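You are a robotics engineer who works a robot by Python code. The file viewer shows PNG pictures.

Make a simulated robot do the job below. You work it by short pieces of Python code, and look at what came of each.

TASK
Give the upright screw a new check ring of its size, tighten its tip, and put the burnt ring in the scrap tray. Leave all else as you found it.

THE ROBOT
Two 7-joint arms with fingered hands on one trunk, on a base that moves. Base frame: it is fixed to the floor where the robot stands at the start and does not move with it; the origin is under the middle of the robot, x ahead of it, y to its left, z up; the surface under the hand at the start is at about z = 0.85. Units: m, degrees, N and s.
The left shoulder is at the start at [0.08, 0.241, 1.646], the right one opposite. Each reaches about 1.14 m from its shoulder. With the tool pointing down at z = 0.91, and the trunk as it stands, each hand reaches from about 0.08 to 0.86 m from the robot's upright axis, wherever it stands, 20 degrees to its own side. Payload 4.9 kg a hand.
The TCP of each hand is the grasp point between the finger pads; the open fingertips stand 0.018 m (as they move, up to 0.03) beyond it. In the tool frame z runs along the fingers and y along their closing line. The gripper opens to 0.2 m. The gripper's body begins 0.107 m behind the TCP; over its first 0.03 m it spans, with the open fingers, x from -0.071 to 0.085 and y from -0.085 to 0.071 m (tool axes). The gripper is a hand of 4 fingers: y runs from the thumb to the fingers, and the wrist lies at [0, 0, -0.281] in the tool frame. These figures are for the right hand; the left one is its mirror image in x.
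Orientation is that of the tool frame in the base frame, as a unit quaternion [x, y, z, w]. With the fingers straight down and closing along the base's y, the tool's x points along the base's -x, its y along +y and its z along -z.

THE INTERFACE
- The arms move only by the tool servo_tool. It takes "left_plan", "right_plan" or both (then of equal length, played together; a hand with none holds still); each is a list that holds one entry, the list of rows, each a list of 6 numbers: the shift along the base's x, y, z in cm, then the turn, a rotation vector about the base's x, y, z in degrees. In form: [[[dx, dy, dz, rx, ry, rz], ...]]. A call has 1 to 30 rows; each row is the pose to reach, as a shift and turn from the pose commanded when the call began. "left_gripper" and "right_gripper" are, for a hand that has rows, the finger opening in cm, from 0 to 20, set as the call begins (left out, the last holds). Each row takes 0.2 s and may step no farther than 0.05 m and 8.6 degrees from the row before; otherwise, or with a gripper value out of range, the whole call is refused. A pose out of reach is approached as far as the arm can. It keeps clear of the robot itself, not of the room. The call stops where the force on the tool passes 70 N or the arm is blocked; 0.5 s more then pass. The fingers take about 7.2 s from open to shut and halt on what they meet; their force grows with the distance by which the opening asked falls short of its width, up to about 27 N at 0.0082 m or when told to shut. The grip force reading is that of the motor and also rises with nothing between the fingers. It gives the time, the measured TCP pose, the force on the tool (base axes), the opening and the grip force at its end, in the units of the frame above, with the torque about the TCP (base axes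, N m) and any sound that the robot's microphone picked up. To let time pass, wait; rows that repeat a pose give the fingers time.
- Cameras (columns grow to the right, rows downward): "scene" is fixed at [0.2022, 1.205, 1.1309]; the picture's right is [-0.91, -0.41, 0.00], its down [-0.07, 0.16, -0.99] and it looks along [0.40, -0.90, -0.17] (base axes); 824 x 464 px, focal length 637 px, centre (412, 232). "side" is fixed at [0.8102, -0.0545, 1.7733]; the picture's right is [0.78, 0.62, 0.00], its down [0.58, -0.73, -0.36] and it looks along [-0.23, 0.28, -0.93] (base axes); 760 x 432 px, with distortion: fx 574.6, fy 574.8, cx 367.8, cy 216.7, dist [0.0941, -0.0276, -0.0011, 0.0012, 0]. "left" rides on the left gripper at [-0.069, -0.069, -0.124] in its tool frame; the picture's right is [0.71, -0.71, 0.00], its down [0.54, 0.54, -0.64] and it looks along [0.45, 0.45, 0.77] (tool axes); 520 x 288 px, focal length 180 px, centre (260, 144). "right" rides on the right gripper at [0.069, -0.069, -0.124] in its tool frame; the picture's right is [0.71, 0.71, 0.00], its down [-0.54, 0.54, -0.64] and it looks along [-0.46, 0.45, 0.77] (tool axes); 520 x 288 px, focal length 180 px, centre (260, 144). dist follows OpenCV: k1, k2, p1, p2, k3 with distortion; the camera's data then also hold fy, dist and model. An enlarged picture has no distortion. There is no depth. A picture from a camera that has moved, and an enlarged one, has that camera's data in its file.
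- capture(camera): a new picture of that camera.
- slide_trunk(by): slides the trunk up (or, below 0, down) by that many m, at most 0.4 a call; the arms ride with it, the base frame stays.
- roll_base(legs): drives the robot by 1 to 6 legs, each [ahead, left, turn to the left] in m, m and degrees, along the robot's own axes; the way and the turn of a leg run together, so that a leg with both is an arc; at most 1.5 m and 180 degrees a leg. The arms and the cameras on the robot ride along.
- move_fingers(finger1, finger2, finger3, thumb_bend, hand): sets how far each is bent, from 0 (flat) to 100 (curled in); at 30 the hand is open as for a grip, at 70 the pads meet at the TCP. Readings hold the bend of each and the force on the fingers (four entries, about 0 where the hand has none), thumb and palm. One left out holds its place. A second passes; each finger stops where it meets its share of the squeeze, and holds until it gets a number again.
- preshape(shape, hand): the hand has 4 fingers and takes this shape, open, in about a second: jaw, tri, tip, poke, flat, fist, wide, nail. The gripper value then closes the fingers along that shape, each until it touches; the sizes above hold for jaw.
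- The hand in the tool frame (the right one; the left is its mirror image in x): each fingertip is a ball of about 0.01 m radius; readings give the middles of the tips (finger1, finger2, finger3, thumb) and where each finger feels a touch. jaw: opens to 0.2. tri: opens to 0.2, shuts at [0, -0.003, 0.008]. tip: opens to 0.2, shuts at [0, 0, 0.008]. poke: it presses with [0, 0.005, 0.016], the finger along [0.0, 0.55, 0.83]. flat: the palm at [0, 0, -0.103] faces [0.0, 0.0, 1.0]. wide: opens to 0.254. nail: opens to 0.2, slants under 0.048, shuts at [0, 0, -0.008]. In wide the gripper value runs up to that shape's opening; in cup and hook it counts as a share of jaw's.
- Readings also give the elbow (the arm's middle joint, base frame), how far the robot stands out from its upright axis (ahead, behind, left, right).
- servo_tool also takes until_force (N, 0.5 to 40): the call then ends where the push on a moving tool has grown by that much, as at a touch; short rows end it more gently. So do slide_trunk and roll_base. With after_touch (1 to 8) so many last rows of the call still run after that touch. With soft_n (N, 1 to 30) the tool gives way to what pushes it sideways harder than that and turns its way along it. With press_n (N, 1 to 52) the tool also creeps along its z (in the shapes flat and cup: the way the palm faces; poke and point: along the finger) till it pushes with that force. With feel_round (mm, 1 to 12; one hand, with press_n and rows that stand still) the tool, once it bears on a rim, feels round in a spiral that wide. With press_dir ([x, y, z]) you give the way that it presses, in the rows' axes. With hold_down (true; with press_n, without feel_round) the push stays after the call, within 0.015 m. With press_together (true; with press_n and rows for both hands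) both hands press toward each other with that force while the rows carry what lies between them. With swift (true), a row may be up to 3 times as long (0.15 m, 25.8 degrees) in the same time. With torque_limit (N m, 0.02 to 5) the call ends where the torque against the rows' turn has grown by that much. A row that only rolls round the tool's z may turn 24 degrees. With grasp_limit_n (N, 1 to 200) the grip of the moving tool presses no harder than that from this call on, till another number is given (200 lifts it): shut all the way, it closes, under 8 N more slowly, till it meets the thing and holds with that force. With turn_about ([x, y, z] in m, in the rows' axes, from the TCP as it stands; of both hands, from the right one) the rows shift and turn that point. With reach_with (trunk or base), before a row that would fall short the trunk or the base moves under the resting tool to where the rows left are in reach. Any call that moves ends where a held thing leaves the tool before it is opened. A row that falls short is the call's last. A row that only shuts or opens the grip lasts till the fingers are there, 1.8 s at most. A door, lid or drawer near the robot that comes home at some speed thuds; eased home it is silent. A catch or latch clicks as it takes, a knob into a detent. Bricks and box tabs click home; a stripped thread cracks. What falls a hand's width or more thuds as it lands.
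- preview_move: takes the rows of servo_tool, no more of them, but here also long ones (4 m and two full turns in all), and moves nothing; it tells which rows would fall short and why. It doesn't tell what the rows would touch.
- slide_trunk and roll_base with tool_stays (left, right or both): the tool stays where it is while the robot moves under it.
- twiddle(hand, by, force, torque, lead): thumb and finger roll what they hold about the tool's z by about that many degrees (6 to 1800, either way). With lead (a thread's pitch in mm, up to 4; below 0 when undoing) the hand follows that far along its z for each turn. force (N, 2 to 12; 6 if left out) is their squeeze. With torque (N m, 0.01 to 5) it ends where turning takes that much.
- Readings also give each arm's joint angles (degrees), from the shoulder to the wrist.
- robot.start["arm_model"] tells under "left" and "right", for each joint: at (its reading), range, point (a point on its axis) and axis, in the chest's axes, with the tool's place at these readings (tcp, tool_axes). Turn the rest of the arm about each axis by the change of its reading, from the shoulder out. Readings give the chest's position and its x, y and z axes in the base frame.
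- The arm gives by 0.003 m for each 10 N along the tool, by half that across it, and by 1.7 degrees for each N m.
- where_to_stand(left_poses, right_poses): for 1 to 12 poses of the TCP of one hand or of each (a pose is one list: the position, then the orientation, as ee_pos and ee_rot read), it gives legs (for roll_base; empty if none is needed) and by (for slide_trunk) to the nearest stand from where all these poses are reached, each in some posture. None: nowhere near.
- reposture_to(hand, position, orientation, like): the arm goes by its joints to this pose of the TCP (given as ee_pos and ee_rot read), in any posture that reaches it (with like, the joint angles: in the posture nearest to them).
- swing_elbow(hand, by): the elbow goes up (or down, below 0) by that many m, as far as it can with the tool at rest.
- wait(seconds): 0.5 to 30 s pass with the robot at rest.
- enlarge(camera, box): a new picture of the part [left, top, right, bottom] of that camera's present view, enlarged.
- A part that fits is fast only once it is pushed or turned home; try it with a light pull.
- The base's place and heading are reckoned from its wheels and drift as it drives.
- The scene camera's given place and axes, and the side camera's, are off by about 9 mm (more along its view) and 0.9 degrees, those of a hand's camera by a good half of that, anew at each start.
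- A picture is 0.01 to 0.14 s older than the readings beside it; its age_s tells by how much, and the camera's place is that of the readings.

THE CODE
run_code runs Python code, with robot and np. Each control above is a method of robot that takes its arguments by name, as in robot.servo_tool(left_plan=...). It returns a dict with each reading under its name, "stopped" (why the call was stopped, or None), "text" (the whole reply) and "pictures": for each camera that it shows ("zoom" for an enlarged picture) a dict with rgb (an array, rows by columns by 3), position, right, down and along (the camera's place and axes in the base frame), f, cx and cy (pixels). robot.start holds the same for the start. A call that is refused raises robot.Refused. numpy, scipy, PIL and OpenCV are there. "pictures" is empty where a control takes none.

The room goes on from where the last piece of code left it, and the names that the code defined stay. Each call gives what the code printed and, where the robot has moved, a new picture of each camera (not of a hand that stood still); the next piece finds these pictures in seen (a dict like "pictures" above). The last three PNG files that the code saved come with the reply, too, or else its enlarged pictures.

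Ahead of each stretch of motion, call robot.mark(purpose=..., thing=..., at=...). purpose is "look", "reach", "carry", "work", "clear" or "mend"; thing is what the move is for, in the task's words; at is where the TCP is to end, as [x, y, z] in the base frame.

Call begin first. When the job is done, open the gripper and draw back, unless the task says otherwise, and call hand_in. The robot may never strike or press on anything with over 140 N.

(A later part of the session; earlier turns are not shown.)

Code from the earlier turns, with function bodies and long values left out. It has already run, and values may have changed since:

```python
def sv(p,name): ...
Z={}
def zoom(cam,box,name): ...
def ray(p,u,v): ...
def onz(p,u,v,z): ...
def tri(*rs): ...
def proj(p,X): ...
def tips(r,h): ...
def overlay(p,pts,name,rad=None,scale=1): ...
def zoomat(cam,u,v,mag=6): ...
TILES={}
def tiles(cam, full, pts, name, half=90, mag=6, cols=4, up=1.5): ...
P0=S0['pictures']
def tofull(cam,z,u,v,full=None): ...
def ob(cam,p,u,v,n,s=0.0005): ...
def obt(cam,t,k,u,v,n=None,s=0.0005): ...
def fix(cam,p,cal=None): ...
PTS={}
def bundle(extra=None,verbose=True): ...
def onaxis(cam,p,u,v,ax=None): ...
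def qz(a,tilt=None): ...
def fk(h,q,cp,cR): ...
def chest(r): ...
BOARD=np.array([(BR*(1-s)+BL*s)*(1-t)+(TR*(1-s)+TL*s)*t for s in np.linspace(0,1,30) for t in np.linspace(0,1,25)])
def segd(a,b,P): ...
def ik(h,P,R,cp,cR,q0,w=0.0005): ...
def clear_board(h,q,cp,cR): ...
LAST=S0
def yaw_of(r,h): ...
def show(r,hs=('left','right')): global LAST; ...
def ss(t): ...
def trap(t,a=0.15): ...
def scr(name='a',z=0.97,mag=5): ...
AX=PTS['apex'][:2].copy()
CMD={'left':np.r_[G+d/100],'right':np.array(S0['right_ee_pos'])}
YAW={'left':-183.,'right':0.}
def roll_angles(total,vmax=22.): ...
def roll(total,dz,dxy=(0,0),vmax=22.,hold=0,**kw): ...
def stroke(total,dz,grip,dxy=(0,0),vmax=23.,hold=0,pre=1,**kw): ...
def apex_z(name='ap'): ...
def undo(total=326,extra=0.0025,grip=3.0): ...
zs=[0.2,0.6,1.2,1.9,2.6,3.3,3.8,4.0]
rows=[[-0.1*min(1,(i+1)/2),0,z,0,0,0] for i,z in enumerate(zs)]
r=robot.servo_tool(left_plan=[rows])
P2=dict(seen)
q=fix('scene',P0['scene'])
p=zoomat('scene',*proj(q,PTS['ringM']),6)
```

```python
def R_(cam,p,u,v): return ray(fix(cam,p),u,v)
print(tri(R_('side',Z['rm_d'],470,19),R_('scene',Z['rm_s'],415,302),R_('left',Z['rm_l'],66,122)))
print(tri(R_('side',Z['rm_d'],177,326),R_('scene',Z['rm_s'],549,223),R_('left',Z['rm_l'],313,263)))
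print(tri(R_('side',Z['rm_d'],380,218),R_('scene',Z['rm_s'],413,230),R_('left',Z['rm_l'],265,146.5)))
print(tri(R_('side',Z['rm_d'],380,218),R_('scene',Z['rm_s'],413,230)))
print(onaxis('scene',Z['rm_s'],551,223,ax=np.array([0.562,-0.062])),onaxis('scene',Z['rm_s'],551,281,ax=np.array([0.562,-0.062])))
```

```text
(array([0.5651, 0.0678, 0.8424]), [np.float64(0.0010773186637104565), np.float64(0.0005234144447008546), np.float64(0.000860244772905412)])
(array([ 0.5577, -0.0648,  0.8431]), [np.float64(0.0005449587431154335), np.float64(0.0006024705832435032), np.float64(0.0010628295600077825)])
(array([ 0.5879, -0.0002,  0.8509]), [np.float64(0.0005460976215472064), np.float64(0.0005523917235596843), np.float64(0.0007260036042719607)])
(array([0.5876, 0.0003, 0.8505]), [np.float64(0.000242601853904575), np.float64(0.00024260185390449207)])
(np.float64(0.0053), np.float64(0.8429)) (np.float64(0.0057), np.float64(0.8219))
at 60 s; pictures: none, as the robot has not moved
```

```python
RG=np.array([AX[0]+0.0003,AX[1],0.963])
robot.mark(purpose='reach',thing='the burnt ring',at=list(RG))
r=robot.preshape(shape='tip',hand='right');show(r,['right'])
PARK=np.array([0.565,0.51,1.025])
pl=CMD['left'].copy();pr=CMD['right'].copy()
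L=[];Rr=[];N=26
for i in range(1,N+1):
    s=float(ss(i/14));d=(PARK-pl)*[s,s,float(ss((i-4)/10))];L.append(list(d*100)+[0,0,0])
    s=float(ss((i-1)/19));d=(RG-pr)*[float(ss(i/15)),s,0.4*float(ss(i/18))+0.6*float(ss((i-17)/9))];Rr.append(list(d*100)+[0,0,-45*float(ss(i/12))])
r=robot.preview_move(left_plan=[L],right_plan=[Rr]);print(r['text'])
ft=np.array(LAST['right_fingertips'])
for a,b in zip(L,Rr):
    P=pr+np.array(b[:3])/100;F=P+qz(b[5]).apply(ft);PL=pl+np.array(a[:3])/100
    print(P,PL,'board',round(min(np.linalg.norm(BOARD-f,axis=1).min() for f in F),3),'left',round(np.linalg.norm(F[:,:2]-PL[:2],axis=1).min(),3),'low',F[:,2].min().round(3))
```

```text
t 60.9 stopped: None chest [0.0064, 0.0013, 1.646]
right pos [0.6356, -0.2343, 1.0625] ypr [0.  0.1 0. ] F [0.4, 0.3, 0.8] T [-0.02, 0.02, 0.05] w 0.2002 gf 0.1
   ff [0.0, 0.0, 0.1, 0.0, 0.0, 0.0] tips [[0.1432, 0.0, -0.0111], [0.0005, 0.1096, 0.0083], [-0.1439, 0.0002, -0.011], [-0.0007, -0.1101, 0.0078]] q [13.3, 15.4, -16.9, 97.9, 4.8, -112.5, -85.1]
   left_touch : [[-0.0185, 0.0004, 0.0069], [0.0003, 0.0185, 0.006], [0.0183, -0.0004, 0.0078], [-0.0008, -0.0186, 0.0069]]
every row is in reach
left fingertips at the last pose, as now bent (base frame): [[0.573, 0.534, 1.019], [0.54, 0.518, 1.019], [0.555, 0.486, 1.019], [0.587, 0.501, 1.019]]
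right fingertips at the last pose, as now bent (base frame): [[0.438, 0.318, 0.975], [0.616, 0.294, 0.956], [0.64, 0.116, 0.975], [0.461, 0.139, 0.956]]
[ 0.6345 -0.2342  1.062 ] [0.5404 0.2228 1.0335] board 0.253 left 0.36 low 1.054
[ 0.6311 -0.2306  1.061 ] [0.5414 0.2347 1.0335] board 0.249 left 0.368 low 1.053
[ 0.6258 -0.2202  1.0595] [0.543  0.253  1.0335] board 0.239 left 0.377 low 1.051
[ 0.6189 -0.2039  1.0574] [0.545  0.2763 1.0335] board 0.225 left 0.385 low 1.049
[ 0.6109 -0.1825  1.0549] [0.5473 0.3035 1.0333] board 0.206 left 0.393 low 1.047
[ 0.6021 -0.1567  1.0521] [0.5499 0.3333 1.0326] board 0.186 left 0.4 low 1.044
[ 0.5927 -0.1274  1.049 ] [0.5525 0.3643 1.0317] board 0.163 left 0.405 low 1.041
[ 0.5832 -0.0953  1.0458] [0.5552 0.3953 1.0305] board 0.14 left 0.408 low 1.038
[ 0.5738 -0.0612  1.0425] [0.5577 0.425  1.0293] board 0.119 left 0.408 low 1.034
[ 0.5649 -0.026   1.0392] [0.5601 0.4522 1.028 ] board 0.101 left 0.396 low 1.031
[0.5569 0.0097 1.036 ] [0.5621 0.4756 1.0268] board 0.09 left 0.382 low 1.028
[0.5501 0.045  1.0329] [0.5636 0.4939 1.0259] board 0.092 left 0.366 low 1.025
[0.5448 0.079  1.0301] [0.5646 0.5058 1.0252] board 0.097 left 0.347 low 1.022
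[0.5414 0.1112 1.0277] [0.565 0.51  1.025] board 0.1 left 0.323 low 1.019
[0.5402 0.1405 1.0256] [0.565 0.51  1.025] board 0.101 left 0.296 low 1.017
[0.5402 0.1663 1.024 ] [0.565 0.51  1.025] board 0.095 left 0.271 low 1.016
[0.5402 0.1877 1.023 ] [0.565 0.51  1.025] board 0.086 left 0.25 low 1.015
[0.5402 0.204  1.0206] [0.565 0.51  1.025] board 0.082 left 0.234 low 1.012
[0.5402 0.2143 1.0151] [0.565 0.51  1.025] board 0.079 left 0.224 low 1.007
[0.5402 0.2179 1.0072] [0.565 0.51  1.025] board 0.076 left 0.22 low 0.999
[0.5402 0.2179 0.9978] [0.565 0.51  1.025] board 0.071 left 0.22 low 0.989
[0.5402 0.2179 0.9879] [0.565 0.51  1.025] board 0.066 left 0.22 low 0.98
[0.5402 0.2179 0.9785] [0.565 0.51  1.025] board 0.061 left 0.22 low 0.97
[0.5402 0.2179 0.9705] [0.565 0.51  1.025] board 0.057 left 0.22 low 0.962
[0.5402 0.2179 0.965 ] [0.565 0.51  1.025] board 0.055 left 0.22 low 0.957
[0.5402 0.2179 0.963 ] [0.565 0.51  1.025] board 0.054 left 0.22 low 0.955
at 61 s; pictures: scene, side
```

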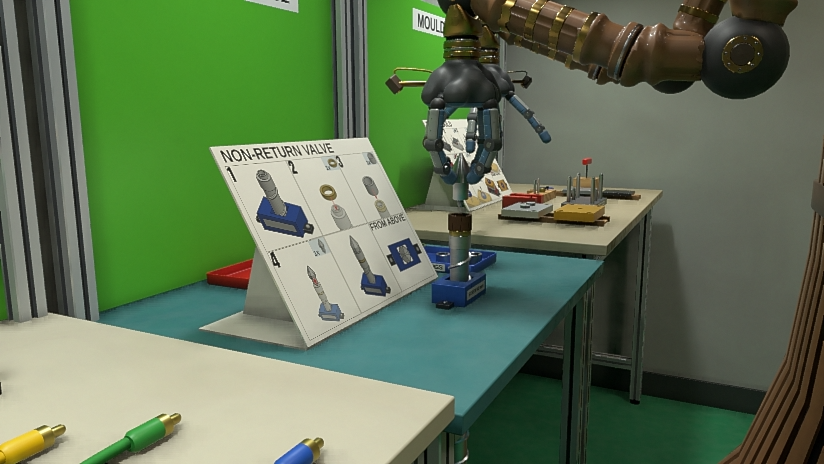

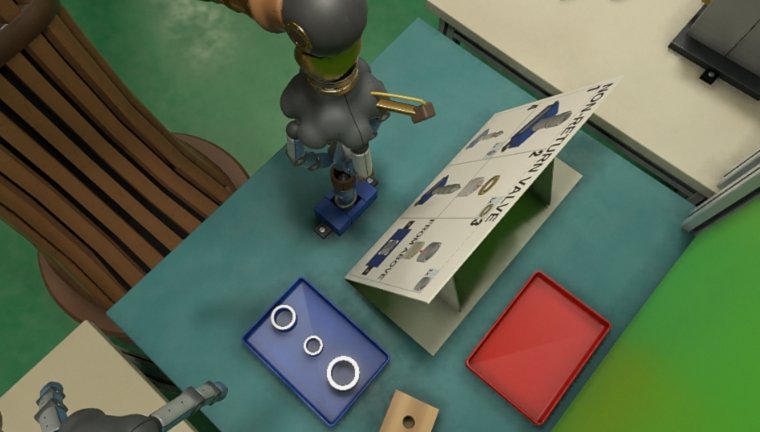

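```python
robot.mark(purpose='reach',thing='the burnt ring',at=list(RG))
r=robot.servo_tool(left_plan=[L],right_plan=[Rr],right_gripper=6.0);show(r)
CMD['left']=PARK.copy();CMD['right']=RG.copy();YAW['right']=-45.
R3=r;T3=tips(r,'right');print(T3)
p=scr('a3',0.955,5);overlay(fix('scene',p),list(T3)+[r['right_ee_pos']],'a',0.01)
RT=np.r_[AX,0.9645]
p=zoomat('right',260,125,3);Z['b3']=p;overlay(fix('right',p),list(T3)+[RT],'b')
q=fix('side',P0['side']);p=zoomat('side',*proj(q,RT),5);Z['c3']=p;overlay(fix('side',p),list(T3)+[RT],'c')
```

```text
t 67.2 stopped: None chest [0.0058, 0.0035, 1.6463]
left pos [0.564, 0.5095, 1.0263] ypr [69.1 -0.1 -0.1] F [-0.2, -0.3, -2.6] T [0.0, 0.0, 0.01] w 0.0354 gf 16.9
   ff [14.7, 15.1, 12.7, 0.1, 16.3, 0.0] tips [[-0.0257, 0.0003, 0.0068], [-0.0016, 0.0251, 0.0075], [0.0248, 0.0, 0.007], [0.0003, -0.0259, 0.0074]] q [26.1, 13.3, 3.3, 94.9, -0.9, -108.1, 129.4]
right pos [0.5379, 0.2174, 0.9637] ypr [-44.8   0.    0. ] F [-0.8, 1.0, -0.2] T [-0.02, 0.0, 0.04] w 0.0586 gf 0.1
   ff [0.0, 0.1, 0.0, 0.0, 0.1, 0.0] tips [[0.1458, 0.0002, -0.0146], [-0.0004, 0.04, 0.0081], [-0.1448, 0.0005, -0.0123], [-0.0013, -0.0385, 0.0083]] q [-29.7, 26.6, -24.5, 69.0, 10.6, -93.2, 7.4]
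   left_touch : [[-0.0188, -0.0001, 0.0071], [-0.0003, 0.0183, 0.0068], [0.018, -0.0008, 0.0072], [-0.0007, -0.0189, 0.0076]]
   left joints allow a turn about the tool's z of : [360.0, -40.0]
   right joints allow a turn about the tool's z of : [180.0, -200.0]
[[0.4345 0.3202 0.9783]
 [0.5664 0.2455 0.9556]
 [0.641  0.1158 0.976 ]
 [0.5117 0.1892 0.9554]]
at 67 s; pictures: scene, right, left, side, a.png, b.png, c.png
```

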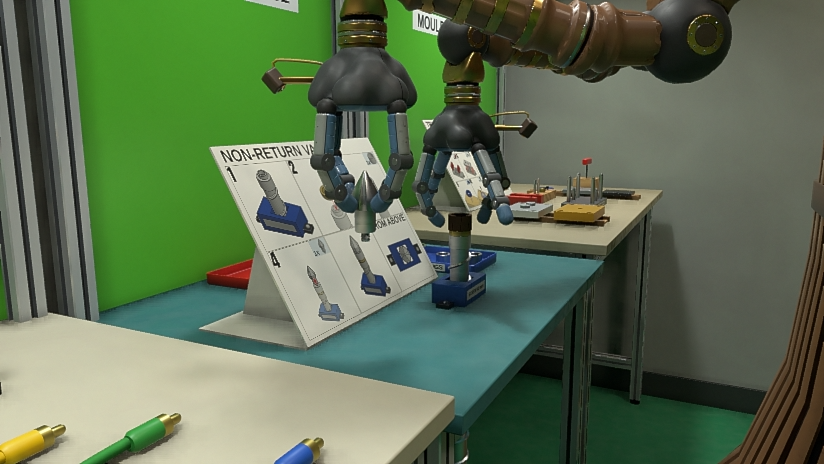

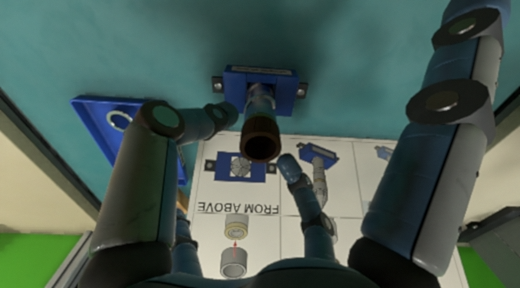

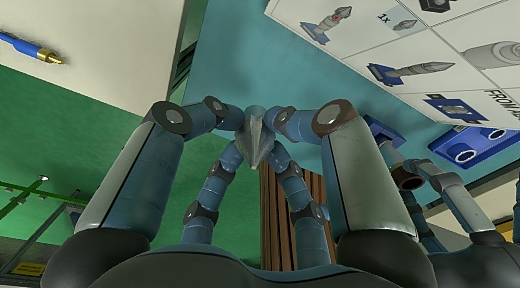

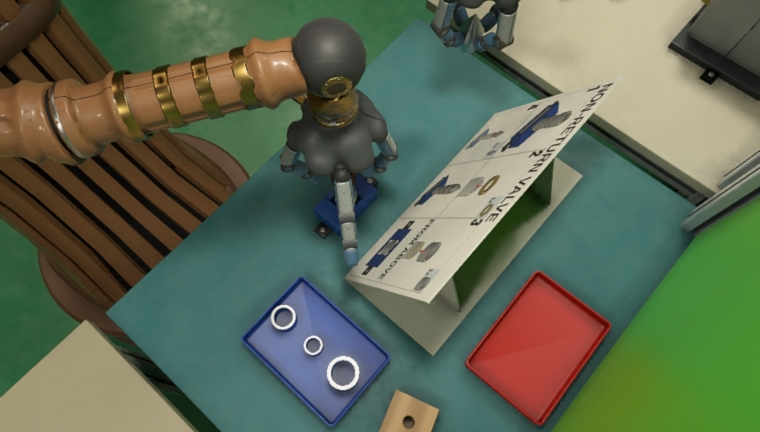

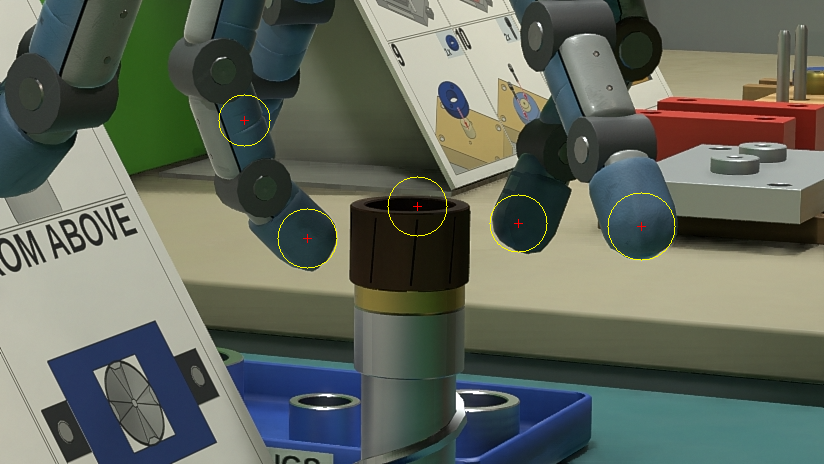

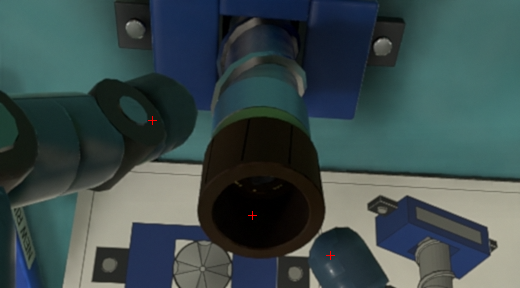

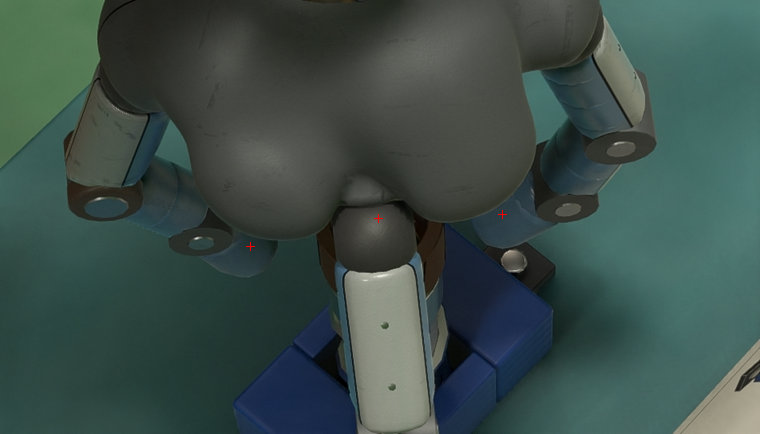

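```python
P3=dict(seen);q=fix('right',P3['right'])
tiles('right',P3['right'],{'f2':proj(q,T3[1]),'th':proj(q,T3[3]),'boltL':proj(q,PTS['boltL']),'boltR':proj(q,PTS['boltR']),'ringM':proj(q,PTS['ringM']),'top':proj(q,RT)},'u3',half=150,up=1.1,cols=3,mag=5)
for t in T3: print(0.01*TILES[('u3','f2')]['f']/((t-q['position'])@q['along']))
```

```text
111.05757591121207
51.75581873253325
44.518409945824075
63.72167639288527
at 67 s; pictures: u3.png
```

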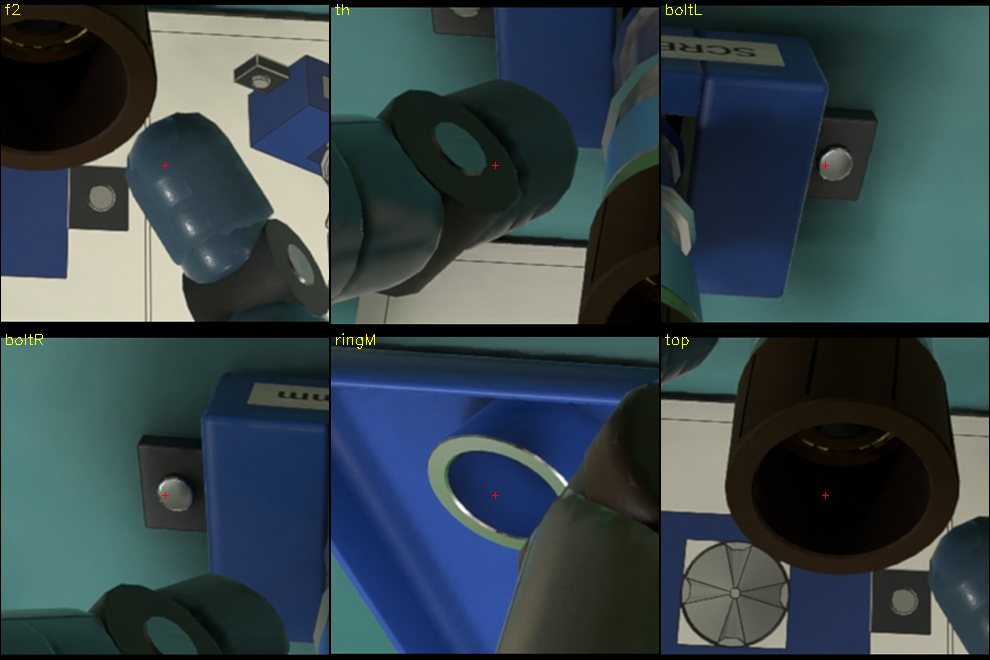

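```python
obt('right','u3','f2',181,165,T3[1],.0007);obt('right','u3','th',511,150,T3[3],.001)
obt('right','u3','boltL',836,163);obt('right','u3','boltR',175,494);obt('right','u3','top',841.5,491.5,'burnt',.0003)
ob('scene',Z['a3'],410,204,'burnt',.0003)
ob('scene',Z['rm_s'],413,230,'ringM')
ob('scene',Z['a3'],307,240,T3[1],.0007);ob('scene',Z['a3'],521,224,T3[3],.0007)
bundle(extra=lambda X:[(X['burnt'][1]-X['apex'][1])/0.001])
print((T3[1]+T3[3])/2)
```

```text
scene [ 0.0015  0.0081 -0.0049] [-0.3564  0.5418  0.3022]
side [-0.0011  0.0026  0.0092] [-0.2142 -0.1476  0.4913]
left [ 0.0054 -0.002  -0.0033] [ 0.2216 -0.3894  0.0244]
right [-0.0029 -0.0062 -0.0066] [ 0.1463  0.8181 -0.6432]
apex [0.5399 0.2178 1.0155] [0.0003 0.0004 0.0005]
bBL [0.6416 0.5324 0.8254] [0.0007 0.001  0.0008]
bBR [0.6189 0.1136 0.8258] [0.0006 0.0007 0.0008]
bTL [0.7907 0.5238 1.0853] [0.0011 0.0013 0.0008]
boltL [0.5436 0.2799 0.8317] [0.0003 0.0003 0.0008]
boltR [0.5367 0.1565 0.8318] [0.0005 0.0006 0.0009]
burnt [0.5403 0.2179 0.9644] [0.0004 0.0005 0.0005]
foot [0.8334 0.5211 0.8235] [0.001  0.0011 0.001 ]
footR [0.8102 0.1031 0.8235] [0.0009 0.0008 0.0011]
hold [0.514  0.2687 0.8554] [0.0005 0.0006 0.0008]
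hole [ 0.8375 -0.0017  0.8509] [0.001  0.0009 0.0014]
ringL [ 0.7176 -0.0077  0.8565] [0.0008 0.0008 0.0011]
ringM [ 0.5881 -0.0002  0.8502] [0.0006 0.0008 0.0007]
ringS [ 0.6526 -0.0037  0.8419] [0.0008 0.0009 0.0017]
t2 [ 0.3472 -0.1907  0.8507] [0.0014 0.002  0.0017]
tabFL [0.395  0.6258 0.8208] [0.0016 0.0021 0.0012]
tabFR [ 0.3485 -0.1689  0.8208] [0.0012 0.0019 0.0012]
 res scene [0.7102 0.3151 1.0533] [0.0007 0.001 ]
 res scene [ 0.7447 -0.2341  1.0538] [0.0014 0.0004]
 res side [0.6006 0.2051 1.0541] [ 0.0012 -0.0026]
 res side [0.7102 0.3151 1.0533] [-0.0011 -0.0021]
 res side [ 0.6352 -0.1246  1.0541] [-0.0027  0.0022]
 res right [ 0.6352 -0.1246  1.0541] [ 0.0024 -0.001 ]
 res right [ 0.7447 -0.2341  1.0538] [ 0.0018 -0.0011]
 res scene bBL [ 0.0007 -0.0002]
 res left [0.5743 0.216  0.9769] [-0.0009 -0.0011]
 res right [0.5117 0.1892 0.9554] [0.0004 0.0015]
 res scene [0.5664 0.2455 0.9556] [-0.     -0.0007]
 res scene [0.5117 0.1892 0.9554] [-0.001  -0.0002]
[0.539  0.2173 0.9555]
at 67 s; pictures: none, as the robot has not moved
```

```python
print(LAST['right_bend'])
robot.mark(purpose='reach',thing='the burnt ring',at=list(RG))
r=robot.servo_tool(right_plan=[[[0]*6]],right_gripper=3.0,grasp_limit_n=12);show(r,['right']);print(tips(r,'right'))
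GB=r
if min(r['right_finger forces'][1],r['right_finger forces'][4])>3:
    robot.mark(purpose='carry',thing='the burnt ring',at=list(RG+[0,0,0.025]))
    r=robot.servo_tool(right_plan=[[[0,0,z,0,0,0] for z in(0.2,0.7,1.4,2.1,2.5)]]);show(r,['right']);CMD['right'][2]+=0.025
R4=r
p=scr('a4',0.96,5);sv(p,'a.png')
p=zoomat('right',260,125,3);Z['b4']=p;sv(p,'b.png')
```

```text
[0.0, 58.0, 0.0, 58.0]
t 68.5 stopped: None chest [0.0059, 0.0036, 1.6463]
right pos [0.538, 0.2175, 0.9633] ypr [-44.8   0.    0. ] F [-0.4, 0.2, -0.4] T [-0.05, 0.03, 0.01] w 0.0392 gf 12.3
   ff [0.0, 9.1, 0.1, 0.0, 9.1, 0.0] tips [[0.1289, 0.0004, -0.0008], [0.0001, 0.0273, 0.0077], [-0.1307, 0.0004, -0.0011], [0.0, -0.0263, 0.007]] q [-29.7, 26.6, -24.5, 68.9, 10.6, -93.1, 7.4]
   left_mean force : [0.09, -0.14, -3.55]
   left_touch : [[-0.0189, -0.0001, 0.0071], [0.0003, 0.0182, 0.0074], [0.0186, -0.0008, 0.0074], [-0.0008, -0.0189, 0.0067]]
   right_mean force : [0.09, -0.01, -0.13]
   right_touch : [None, [-0.0003, 0.0195, 0.007], None, [0.0002, -0.019, 0.0066]]
   right joints allow a turn about the tool's z of : [180.0, -200.0]
[[0.4468 0.3086 0.9641]
 [0.5572 0.237  0.9556]
 [0.6311 0.1257 0.9644]
 [0.5195 0.1988 0.9563]]
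t 70.0 stopped: None chest [0.0059, 0.0037, 1.6463]
right pos [0.539, 0.2184, 0.9884] ypr [-44.8   0.    0. ] F [-0.3, 1.3, -1.1] T [-0.01, 0.01, 0.02] w 0.0392 gf 12.4
   ff [0.0, 9.1, 0.0, 0.0, 9.1, 0.1] tips [[0.1149, 0.0001, 0.0061], [0.0001, 0.0273, 0.0077], [-0.1174, -0.0002, 0.0066], [0.0, -0.0263, 0.007]] q [-29.4, 26.8, -24.4, 72.1, 10.7, -96.4, 7.6]
   left_touch : [[-0.0184, 0.0002, 0.0066], [0.0002, 0.0178, 0.0071], [0.0183, -0.0008, 0.0067], [-0.0017, -0.019, 0.007]]
   right_touch : [None, [0.0006, 0.0208, 0.007], None, [-0.0005, -0.02, 0.0078]]
   right joints allow a turn about the tool's z of : [180.0, -210.0]
at 70 s; pictures: scene, right, side, a.png, b.png
```

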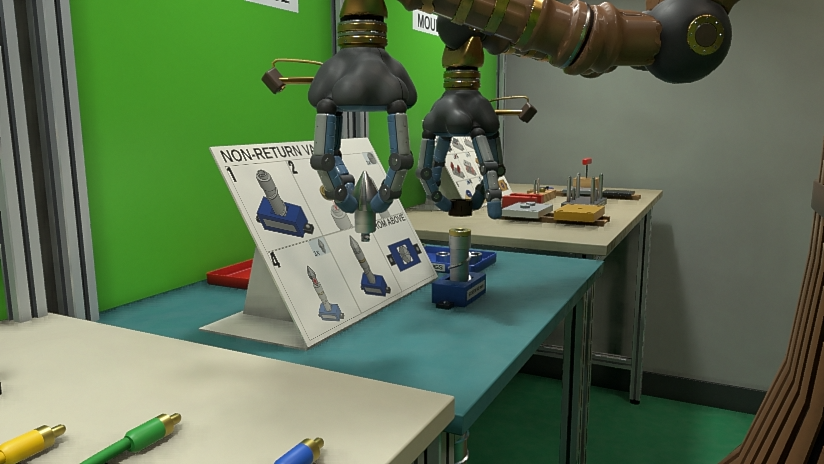

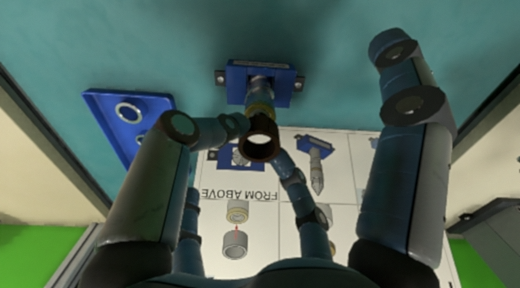

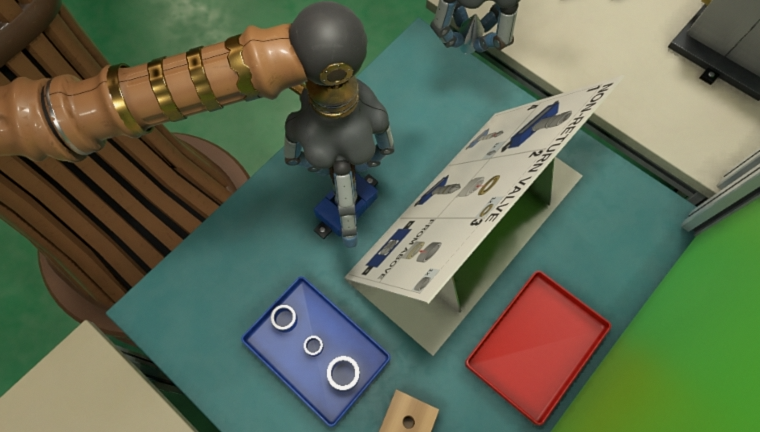

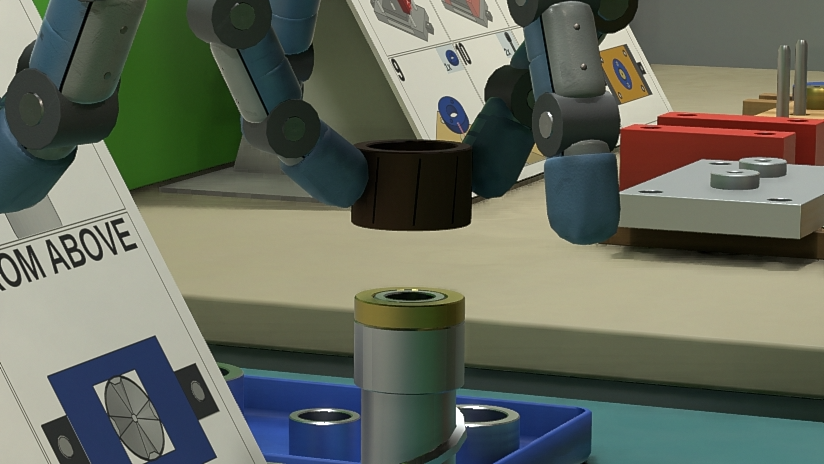

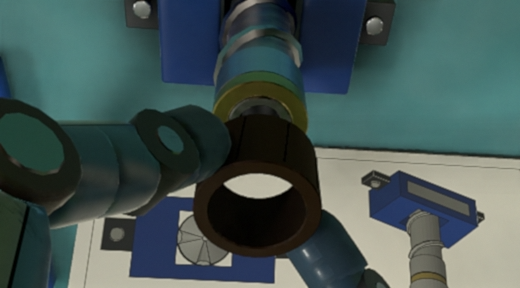

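```python
print(R4['text'])
r=robot.capture(camera='scene');print(r.keys());print(r['text'])
p=Z['a4']
for n,uv in {'seatTL':(354,295),'seatTR':(465,295),'holeL':(388,296),'holeR':(433,296),'ringBL':(351,224),'ringBR':(471,224),'ringTL':(351,146),'ringTR':(472,146)}.items(): print(n,onaxis('scene',p,*uv))
overlay(fix('scene',r['pictures']['scene']),tips(R4,'right'),'a',0.01,scale=2)
```

```text
time_s: 70.0
left_ee_pos: [0.564, 0.5096, 1.0261]
left_ee_rot: [-0.567, 0.824, 0.0, 0.001]
left_force: [-0.2, -0.1, -4.1]
left_torque: [0.02, -0.01, -0.01]
left_grip_width: 0.0354
left_grip_force: 18.2
left_shape: jaw
left_bend: [64.0, 64.0, 64.0, 63.0]
left_finger forces: [14.3, 15.0, 12.8, 0.1, 16.6, 0.0]
left_fingertips: [[-0.0258, -0.0013, 0.0065], [0.0003, 0.0243, 0.007], [0.0248, 0.0, 0.007], [0.0003, -0.0259, 0.0074]]
left_touch: [[-0.0184, 0.0002, 0.0066], [0.0002, 0.0178, 0.0071], [0.0183, -0.0008, 0.0067], [-0.0017, -0.019, 0.007]]
left_joint angles: [26.1, 13.3, 3.3, 94.9, -0.9, -108.1, 129.3]
left_elbow: [0.2105, 0.3073, 1.222]
right_ee_pos: [0.539, 0.2184, 0.9884]
right_ee_rot: [0.381, 0.925, 0.0, 0.0]
right_force: [-0.3, 1.3, -1.1]
right_torque: [-0.01, 0.01, 0.02]
right_grip_width: 0.0392
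right_grip_force: 12.4
right_shape: tip
right_bend: [27.0, 64.0, 25.0, 62.0]
right_finger forces: [0.0, 9.1, 0.0, 0.0, 9.1, 0.1]
right_fingertips: [[0.1149, 0.0001, 0.0061], [0.0001, 0.0273, 0.0077], [-0.1174, -0.0002, 0.0066], [0.0, -0.0263, 0.007]]
right_touch: [-, [0.0006, 0.0208, 0.007], -, [-0.0005, -0.02, 0.0078]]
right_joint angles: [-29.4, 26.8, -24.4, 72.1, 10.7, -96.4, 7.6]
right_elbow: [0.2753, -0.1092, 1.262]
right joints allow a turn about the tool's z of: [180.0, -210.0]
trunk travel left (down, up): [-0.664, 0.176]
robot x, y, heading: [-0.001, -0.0014, -0.1]
stands out: [0.682, 0.3, 0.587, 0.343]
chest position: [0.0059, 0.0037, 1.6463]
chest axes: [[1.0, 0.0, -0.0038], [0.0, 1.0, -0.0024], [0.0038, 0.0024, 1.0]]
dict_keys(['stopped', 'text', 'taken', 'pictures'])
taken
seatTL (np.float64(-0.0188), np.float64(0.9387))
seatTR (np.float64(0.0181), np.float64(0.939))
holeL (np.float64(-0.0075), np.float64(0.9384))
holeR (np.float64(0.0075), np.float64(0.9386))
ringBL (np.float64(-0.02), np.float64(0.9626))
ringBR (np.float64(0.0198), np.float64(0.963))
ringTL (np.float64(-0.0202), np.float64(0.9888))
ringTR (np.float64(0.0198), np.float64(0.989))
at 70 s; pictures: a.png
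```

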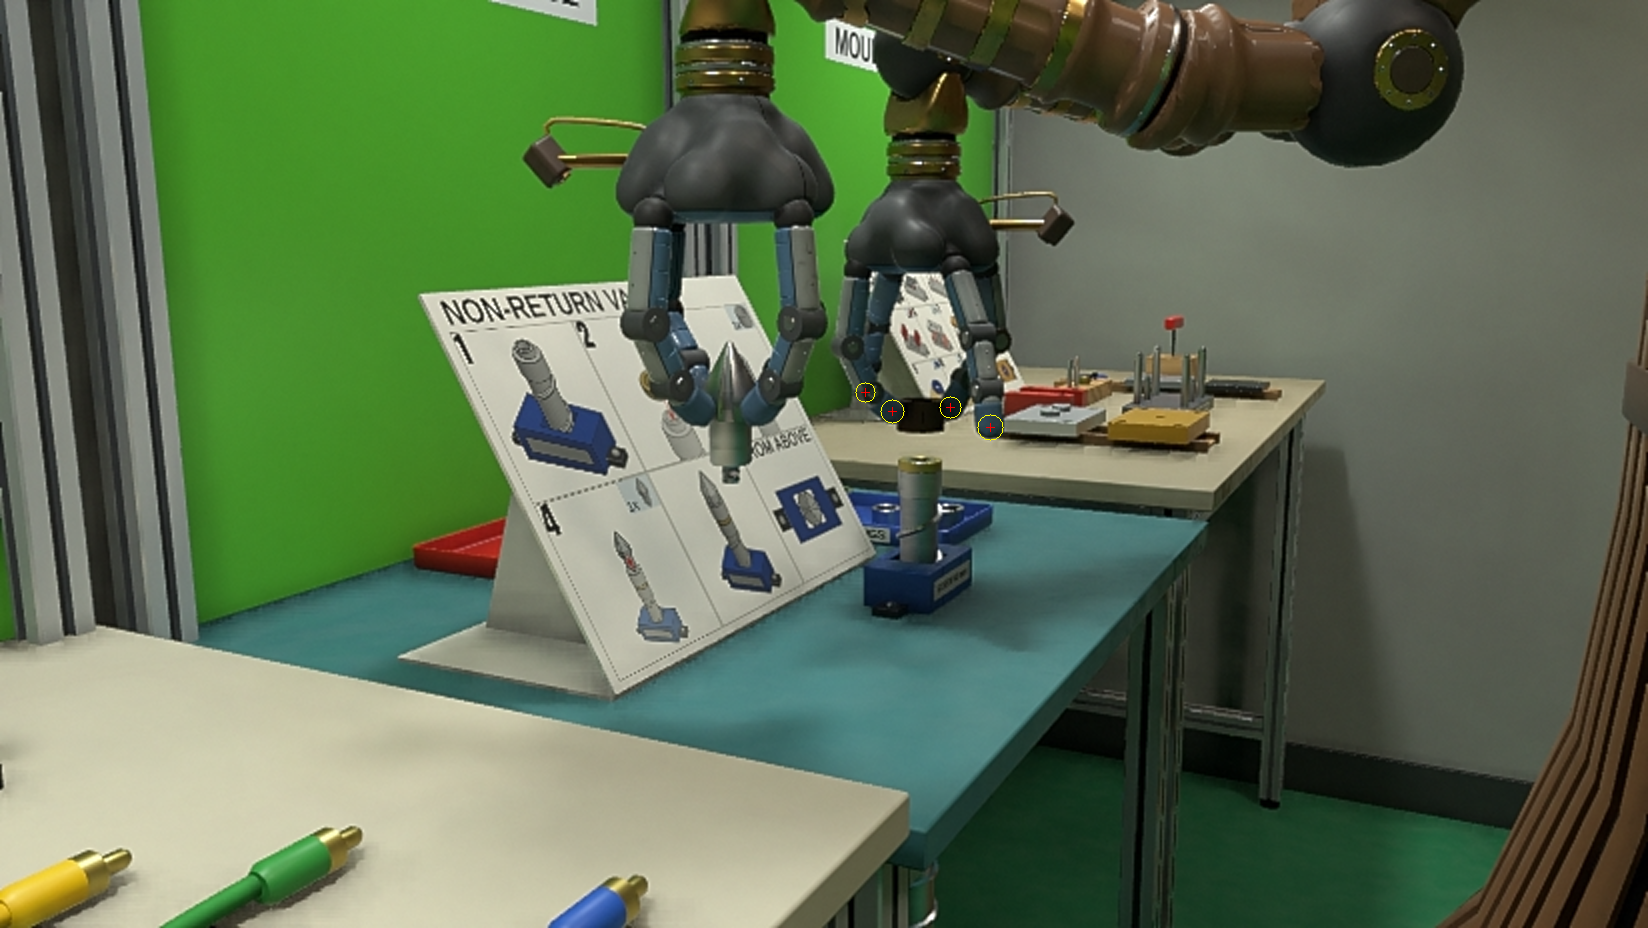

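```python
TMP=np.array([0.435,0.085,0.8464])
robot.mark(purpose='carry',thing='the burnt ring',at=list(TMP))
pr=CMD['right'].copy();goal=TMP+[0,0,0.006];N=13
rows=[list((goal-pr)*[float(ss(i/9)),float(ss(i/9)),float(ss((i-3)/10))]*100)+[0,0,0] for i in range(1,N+1)]
r=robot.servo_tool(right_plan=[rows]);show(r,['right']);CMD['right']=goal.copy();print(r['right_bend'])
r=robot.servo_tool(right_plan=[[[0,0,-0.15*i,0,0,0] for i in range(1,8)]],until_force=2.5);show(r,['right']);print(r['right_bend'])
q=fix('scene',P0['scene']);p=zoomat('scene',*proj(q,TMP),4);sv(p,'a.png')
```

```text
t 72.0 stopped: stopped in row 9 (right hand): the held thing left the tool; the commanded pose is now the measured one chest [0.0045, 0.0025, 1.6478]
right pos [0.4375, 0.0856, 0.9196] ypr [-44.8   0.    0.1] F [0.5, -0.5, 0.2] T [0.0, -0.02, -0.01] w 0.0311 gf 5.6
   ff [0.1, 0.0, 0.1, 0.1, 0.0, 0.1] tips [[0.1401, 0.0005, -0.0094], [0.0004, 0.0202, 0.0052], [-0.1395, -0.0001, -0.0081], [0.0, -0.0237, 0.0058]] q [-20.0, 3.4, -23.8, 92.7, 1.4, -95.5, -1.2]
   left_touch : [[-0.0185, -0.0001, 0.0073], [-0.0008, 0.0172, 0.0073], [0.0176, -0.0009, 0.0069], [-0.0006, -0.0188, 0.0077]]
   right joints allow a turn about the tool's z of : [170.0, -170.0]
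   heard : thud
   stopped in row 9 (right hand) : the held thing left the tool; the commanded pose is now the measured one
[0.0, 67.0, 0.0, 64.0]
t 73.8 stopped: None chest [0.006, 0.0027, 1.6465]
right pos [0.4379, 0.087, 0.9105] ypr [-44.8   0.    0. ] F [0.7, 0.2, 0.2] T [-0.01, 0.01, -0.01] w 0.0314 gf 0.1
   ff [0.0, 0.0, 0.0, 0.0, 0.1, 0.0] tips [[0.1456, 0.0004, -0.0129], [-0.0003, 0.025, 0.0089], [-0.1466, -0.0002, -0.0133], [0.0004, -0.0247, 0.0085]] q [-20.1, 3.5, -23.9, 91.3, 1.4, -94.2, -1.1]
   left_touch : [[-0.019, 0.0016, 0.0072], [0.0003, 0.0182, 0.0073], [0.0184, -0.0005, 0.0075], [-0.0008, -0.02, 0.0065]]
   right joints allow a turn about the tool's z of : [170.0, -170.0]
[0.0, 64.0, 0.0, 63.0]
at 74 s; pictures: scene, right, side, a.png
```

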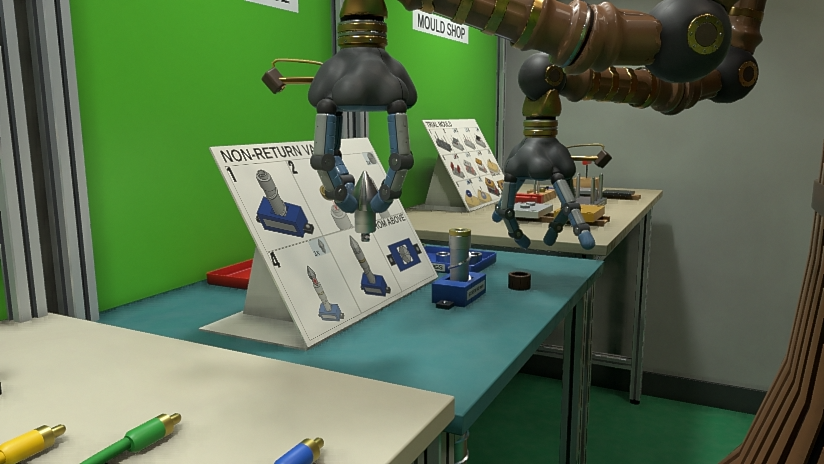

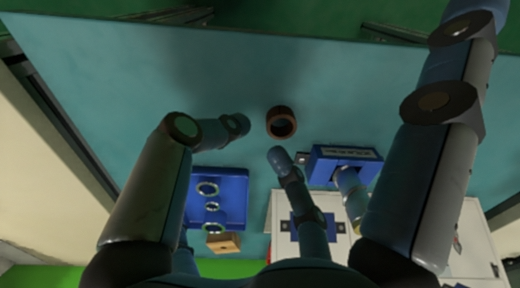

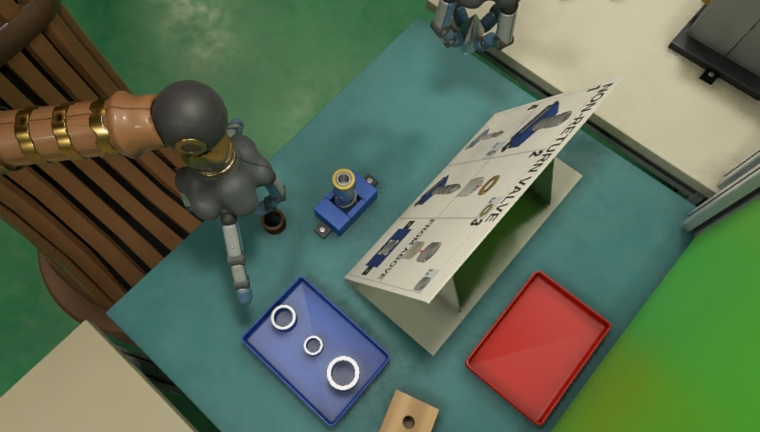

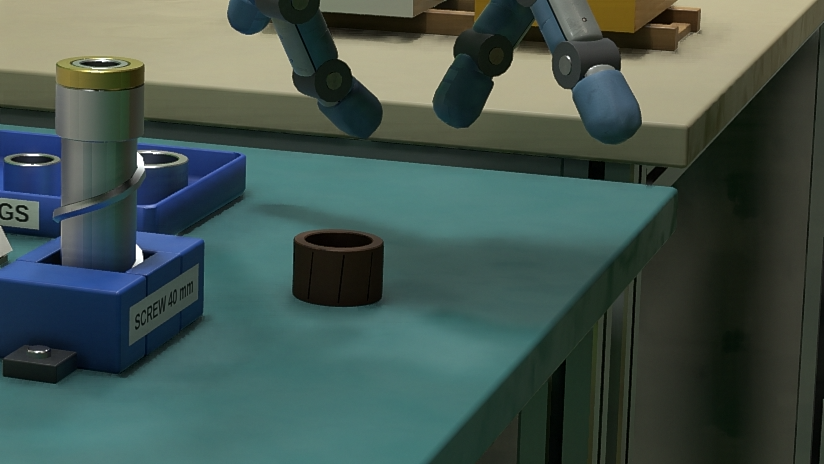

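```python
CMD['right']=np.array([0.4375,0.0856,0.9091]);YAW['right']=-44.8
P5=dict(seen)
RM=PTS['ringM'].copy()
a=np.linspace(0,2*np.pi,90)
SM=np.vstack([np.c_[PTS['ringS'][0]+0.015*np.cos(a),PTS['ringS'][1]+0.015*np.sin(a),np.full(90,z)] for z in(0.844,0.84,0.836)])
w0,w1=np.array([0.5651,0.0678]),np.array([0.5577,-0.0648])
WALL=np.array([np.r_[w0+(w1-w0)*s+[dx,0],z] for s in np.linspace(0,1,130) for dx in(-0.002,0,0.002) for z in(0.843,0.84,0.836)])
def fclear(c,az,rr,P):
    u=np.array([np.cos(np.radians(az)),np.sin(np.radians(az)),0]);b=c+u*rr
    th=np.radians(np.interp(rr,[0.027,0.037,0.11],[55,44,5]));e=b+0.03*(u*np.sin(th)+np.array([0,0,np.cos(th)]))
    d,t=segd(b,e,P);return round((d-0.011-0.003*t).min()*1000,1)
c=np.r_[RM[:2],0.842]
for psi in(-3,-12,-18,-22,-26):
    print(psi,'f3/small',[fclear(c,psi,rr,SM) for rr in(0.031,0.033,0.035)],'thumb/wall',[fclear(c,270+psi,rr,WALL) for rr in(0.028,0.035,0.038)],'f1/wall',[fclear(c,180+psi,rr,WALL) for rr in(0.043,0.046,0.05)])
q=fix('side',P0['side']);p=zoomat('side',274,222,6);Z['bd']=p;sv(p,'a.png')
p=zoomat('scene',520,280,6);Z['bs']=p;sv(p,'b.png')
p=zoomat('side',343,180,6);Z['seat_d']=p;overlay(fix('side',p),[np.r_[AX,0.9387]],'c')
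```

```text
-3 f3/small [np.float64(-2.3), np.float64(-2.8), np.float64(-3.5)] thumb/wall [np.float64(13.5), np.float64(13.6), np.float64(13.7)] f1/wall [np.float64(3.3), np.float64(6.2), np.float64(10.2)]
-12 f3/small [np.float64(-1.3), np.float64(-1.8), np.float64(-2.4)] thumb/wall [np.float64(7.8), np.float64(7.4), np.float64(7.0)] f1/wall [np.float64(2.7), np.float64(5.7), np.float64(9.7)]
-18 f3/small [np.float64(0.4), np.float64(0.0), np.float64(-0.5)] thumb/wall [np.float64(4.1), np.float64(3.3), np.float64(2.8)] f1/wall [np.float64(1.8), np.float64(4.7), np.float64(8.6)]
-22 f3/small [np.float64(2.1), np.float64(1.8), np.float64(1.4)] thumb/wall [np.float64(1.8), np.float64(0.7), np.float64(0.0)] f1/wall [np.float64(1.0), np.float64(3.8), np.float64(7.6)]
-26 f3/small [np.float64(4.2), np.float64(4.0), np.float64(3.6)] thumb/wall [np.float64(-0.3), np.float64(-1.7), np.float64(-2.5)] f1/wall [np.float64(-0.1), np.float64(2.7), np.float64(6.3)]
at 74 s; pictures: a.png, b.png, c.png
```

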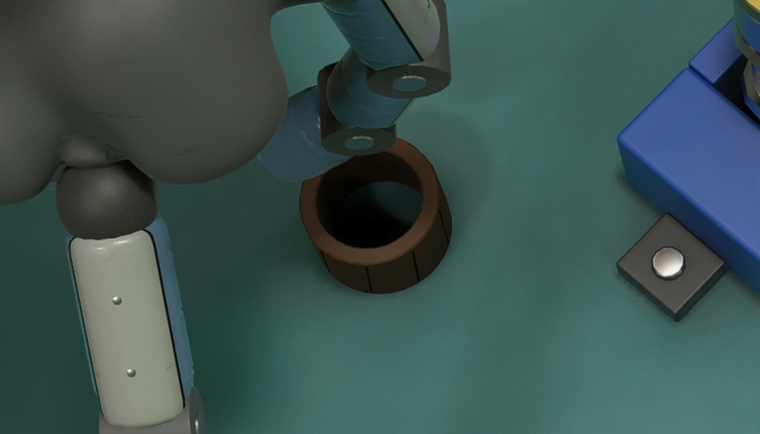

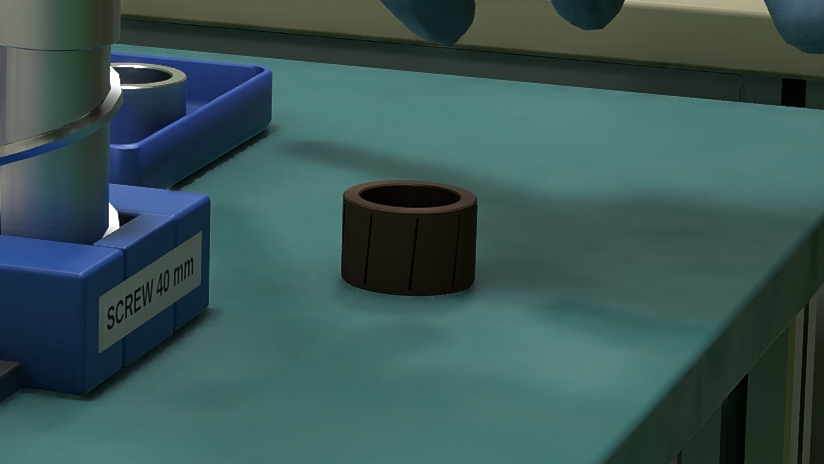

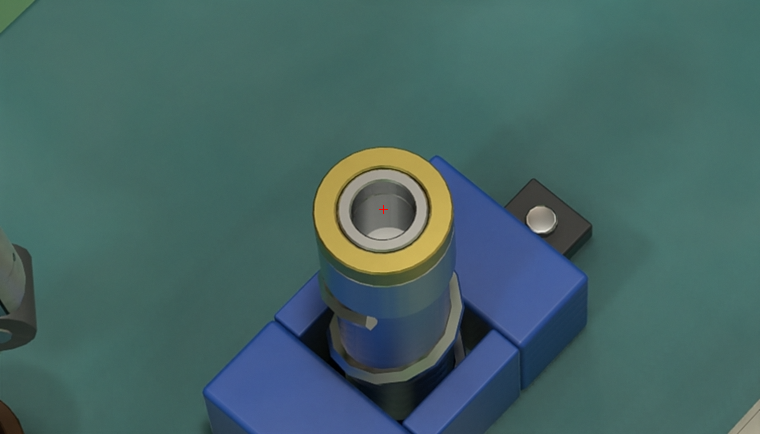

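```python
BURNT,e=tri(R_('side',Z['bd'],371,199),R_('scene',Z['bs'],410,196));print('burnt',BURNT,e)
NG=np.r_[RM[:2],0.849]
robot.mark(purpose='reach',thing='the new check ring',at=list(NG))
r=robot.move_fingers(finger1=36,finger2=59,finger3=36,thumb_bend=59,hand='right');show(r,['right']);print(r['right_bend'])
pr=CMD['right'].copy();goal=np.r_[RM[0]+0.001,RM[1],0.874];N=12;dy=-16-YAW['right']
rows=[list((goal-pr)*[float(ss(i/10)),float(ss(i/10)),float(ss((i-6)/6))]*100)+[0,0,dy*float(ss(i/9))] for i in range(1,N+1)]
r=robot.servo_tool(right_plan=[rows],grasp_limit_n=200);show(r);print(r['right_bend'])
if not r['stopped']: CMD['right']=goal.copy();YAW['right']=-16.
R6=r;T6=tips(r,'right');print(T6)
p=zoomat('right',260,135,3);Z['b6']=p;overlay(fix('right',p),list(T6)+[RM],'b')
q=fix('side',P0['side']);p=zoomat('side',*proj(q,RM+[0.03,0,0]),3);overlay(fix('side',p),list(T6)+[RM],'c')
```

```text
burnt [0.4624 0.1152 0.8466] [np.float64(0.0002344109333149853), np.float64(0.00023441093331487357)]
t 75.0 stopped: None chest [0.0059, 0.0027, 1.6465]
right pos [0.4379, 0.0869, 0.9105] ypr [-44.8   0.    0. ] F [-0.6, -1.0, 0.6] T [0.0, -0.01, -0.05] w 0.1181 gf 0.0
   ff [0.0, 0.1, 0.0, 0.0, 0.0, 0.0] tips [[0.1279, -0.0005, 0.001], [-0.0005, 0.0346, 0.0076], [-0.125, 0.0003, 0.0026], [0.0002, -0.0373, 0.0083]] q [-20.1, 3.5, -23.9, 91.3, 1.4, -94.2, -1.1]
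   left_mean force : [-0.06, -0.22, -3.56]
   left_touch : [[-0.0185, 0.0004, 0.0078], [-0.0005, 0.0184, 0.0077], [0.0179, -0.0013, 0.0076], [-0.0016, -0.0191, 0.0075]]
   right_mean force : [-0.01, -0.1, 0.0]
[17.0, 60.0, 20.0, 59.0]
t 78.0 stopped: None chest [0.0062, 0.0018, 1.6473]
left pos [0.5639, 0.5095, 1.0262] ypr [69.1 -0.1 -0.1] F [-0.2, 0.4, -3.2] T [-0.01, 0.01, 0.01] w 0.0362 gf 19.9
   ff [16.2, 16.5, 14.6, 0.0, 18.1, 0.1] tips [[-0.0258, -0.0013, 0.0065], [0.0003, 0.0243, 0.007], [0.0262, -0.0001, 0.0072], [0.0002, -0.0245, 0.0069]] q [26.2, 13.4, 3.4, 94.8, -0.9, -108.0, 129.3]
right pos [0.5895, 0.0013, 0.8732] ypr [-16.1   0.2   0.3] F [0.3, -0.6, -0.2] T [0.01, 0.03, -0.01] w 0.0868 gf 0.1
   ff [0.0, 0.0, 0.0, 0.0, 0.0, 0.0] tips [[0.0951, 0.0002, 0.0081], [0.0001, 0.0372, 0.0078], [-0.0948, -0.0005, 0.008], [0.0002, -0.0373, 0.0083]] q [-10.5, 15.0, -19.8, 72.3, 5.4, -86.1, -44.6]
   left_touch : [[-0.0187, 0.0002, 0.008], [-0.0011, 0.0184, 0.0067], [0.0183, -0.0015, 0.007], [-0.0007, -0.0184, 0.0072]]
   right joints allow a turn about the tool's z of : [220.0, -130.0]
[36.0, 59.0, 36.0, 59.0]
[[ 0.4982  0.0279  0.8654]
 [ 0.5997  0.0371  0.8656]
 [ 0.6804 -0.0254  0.8649]
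 [ 0.579  -0.0344  0.8647]]
at 78 s; pictures: scene, right, side, b.png, c.png
```

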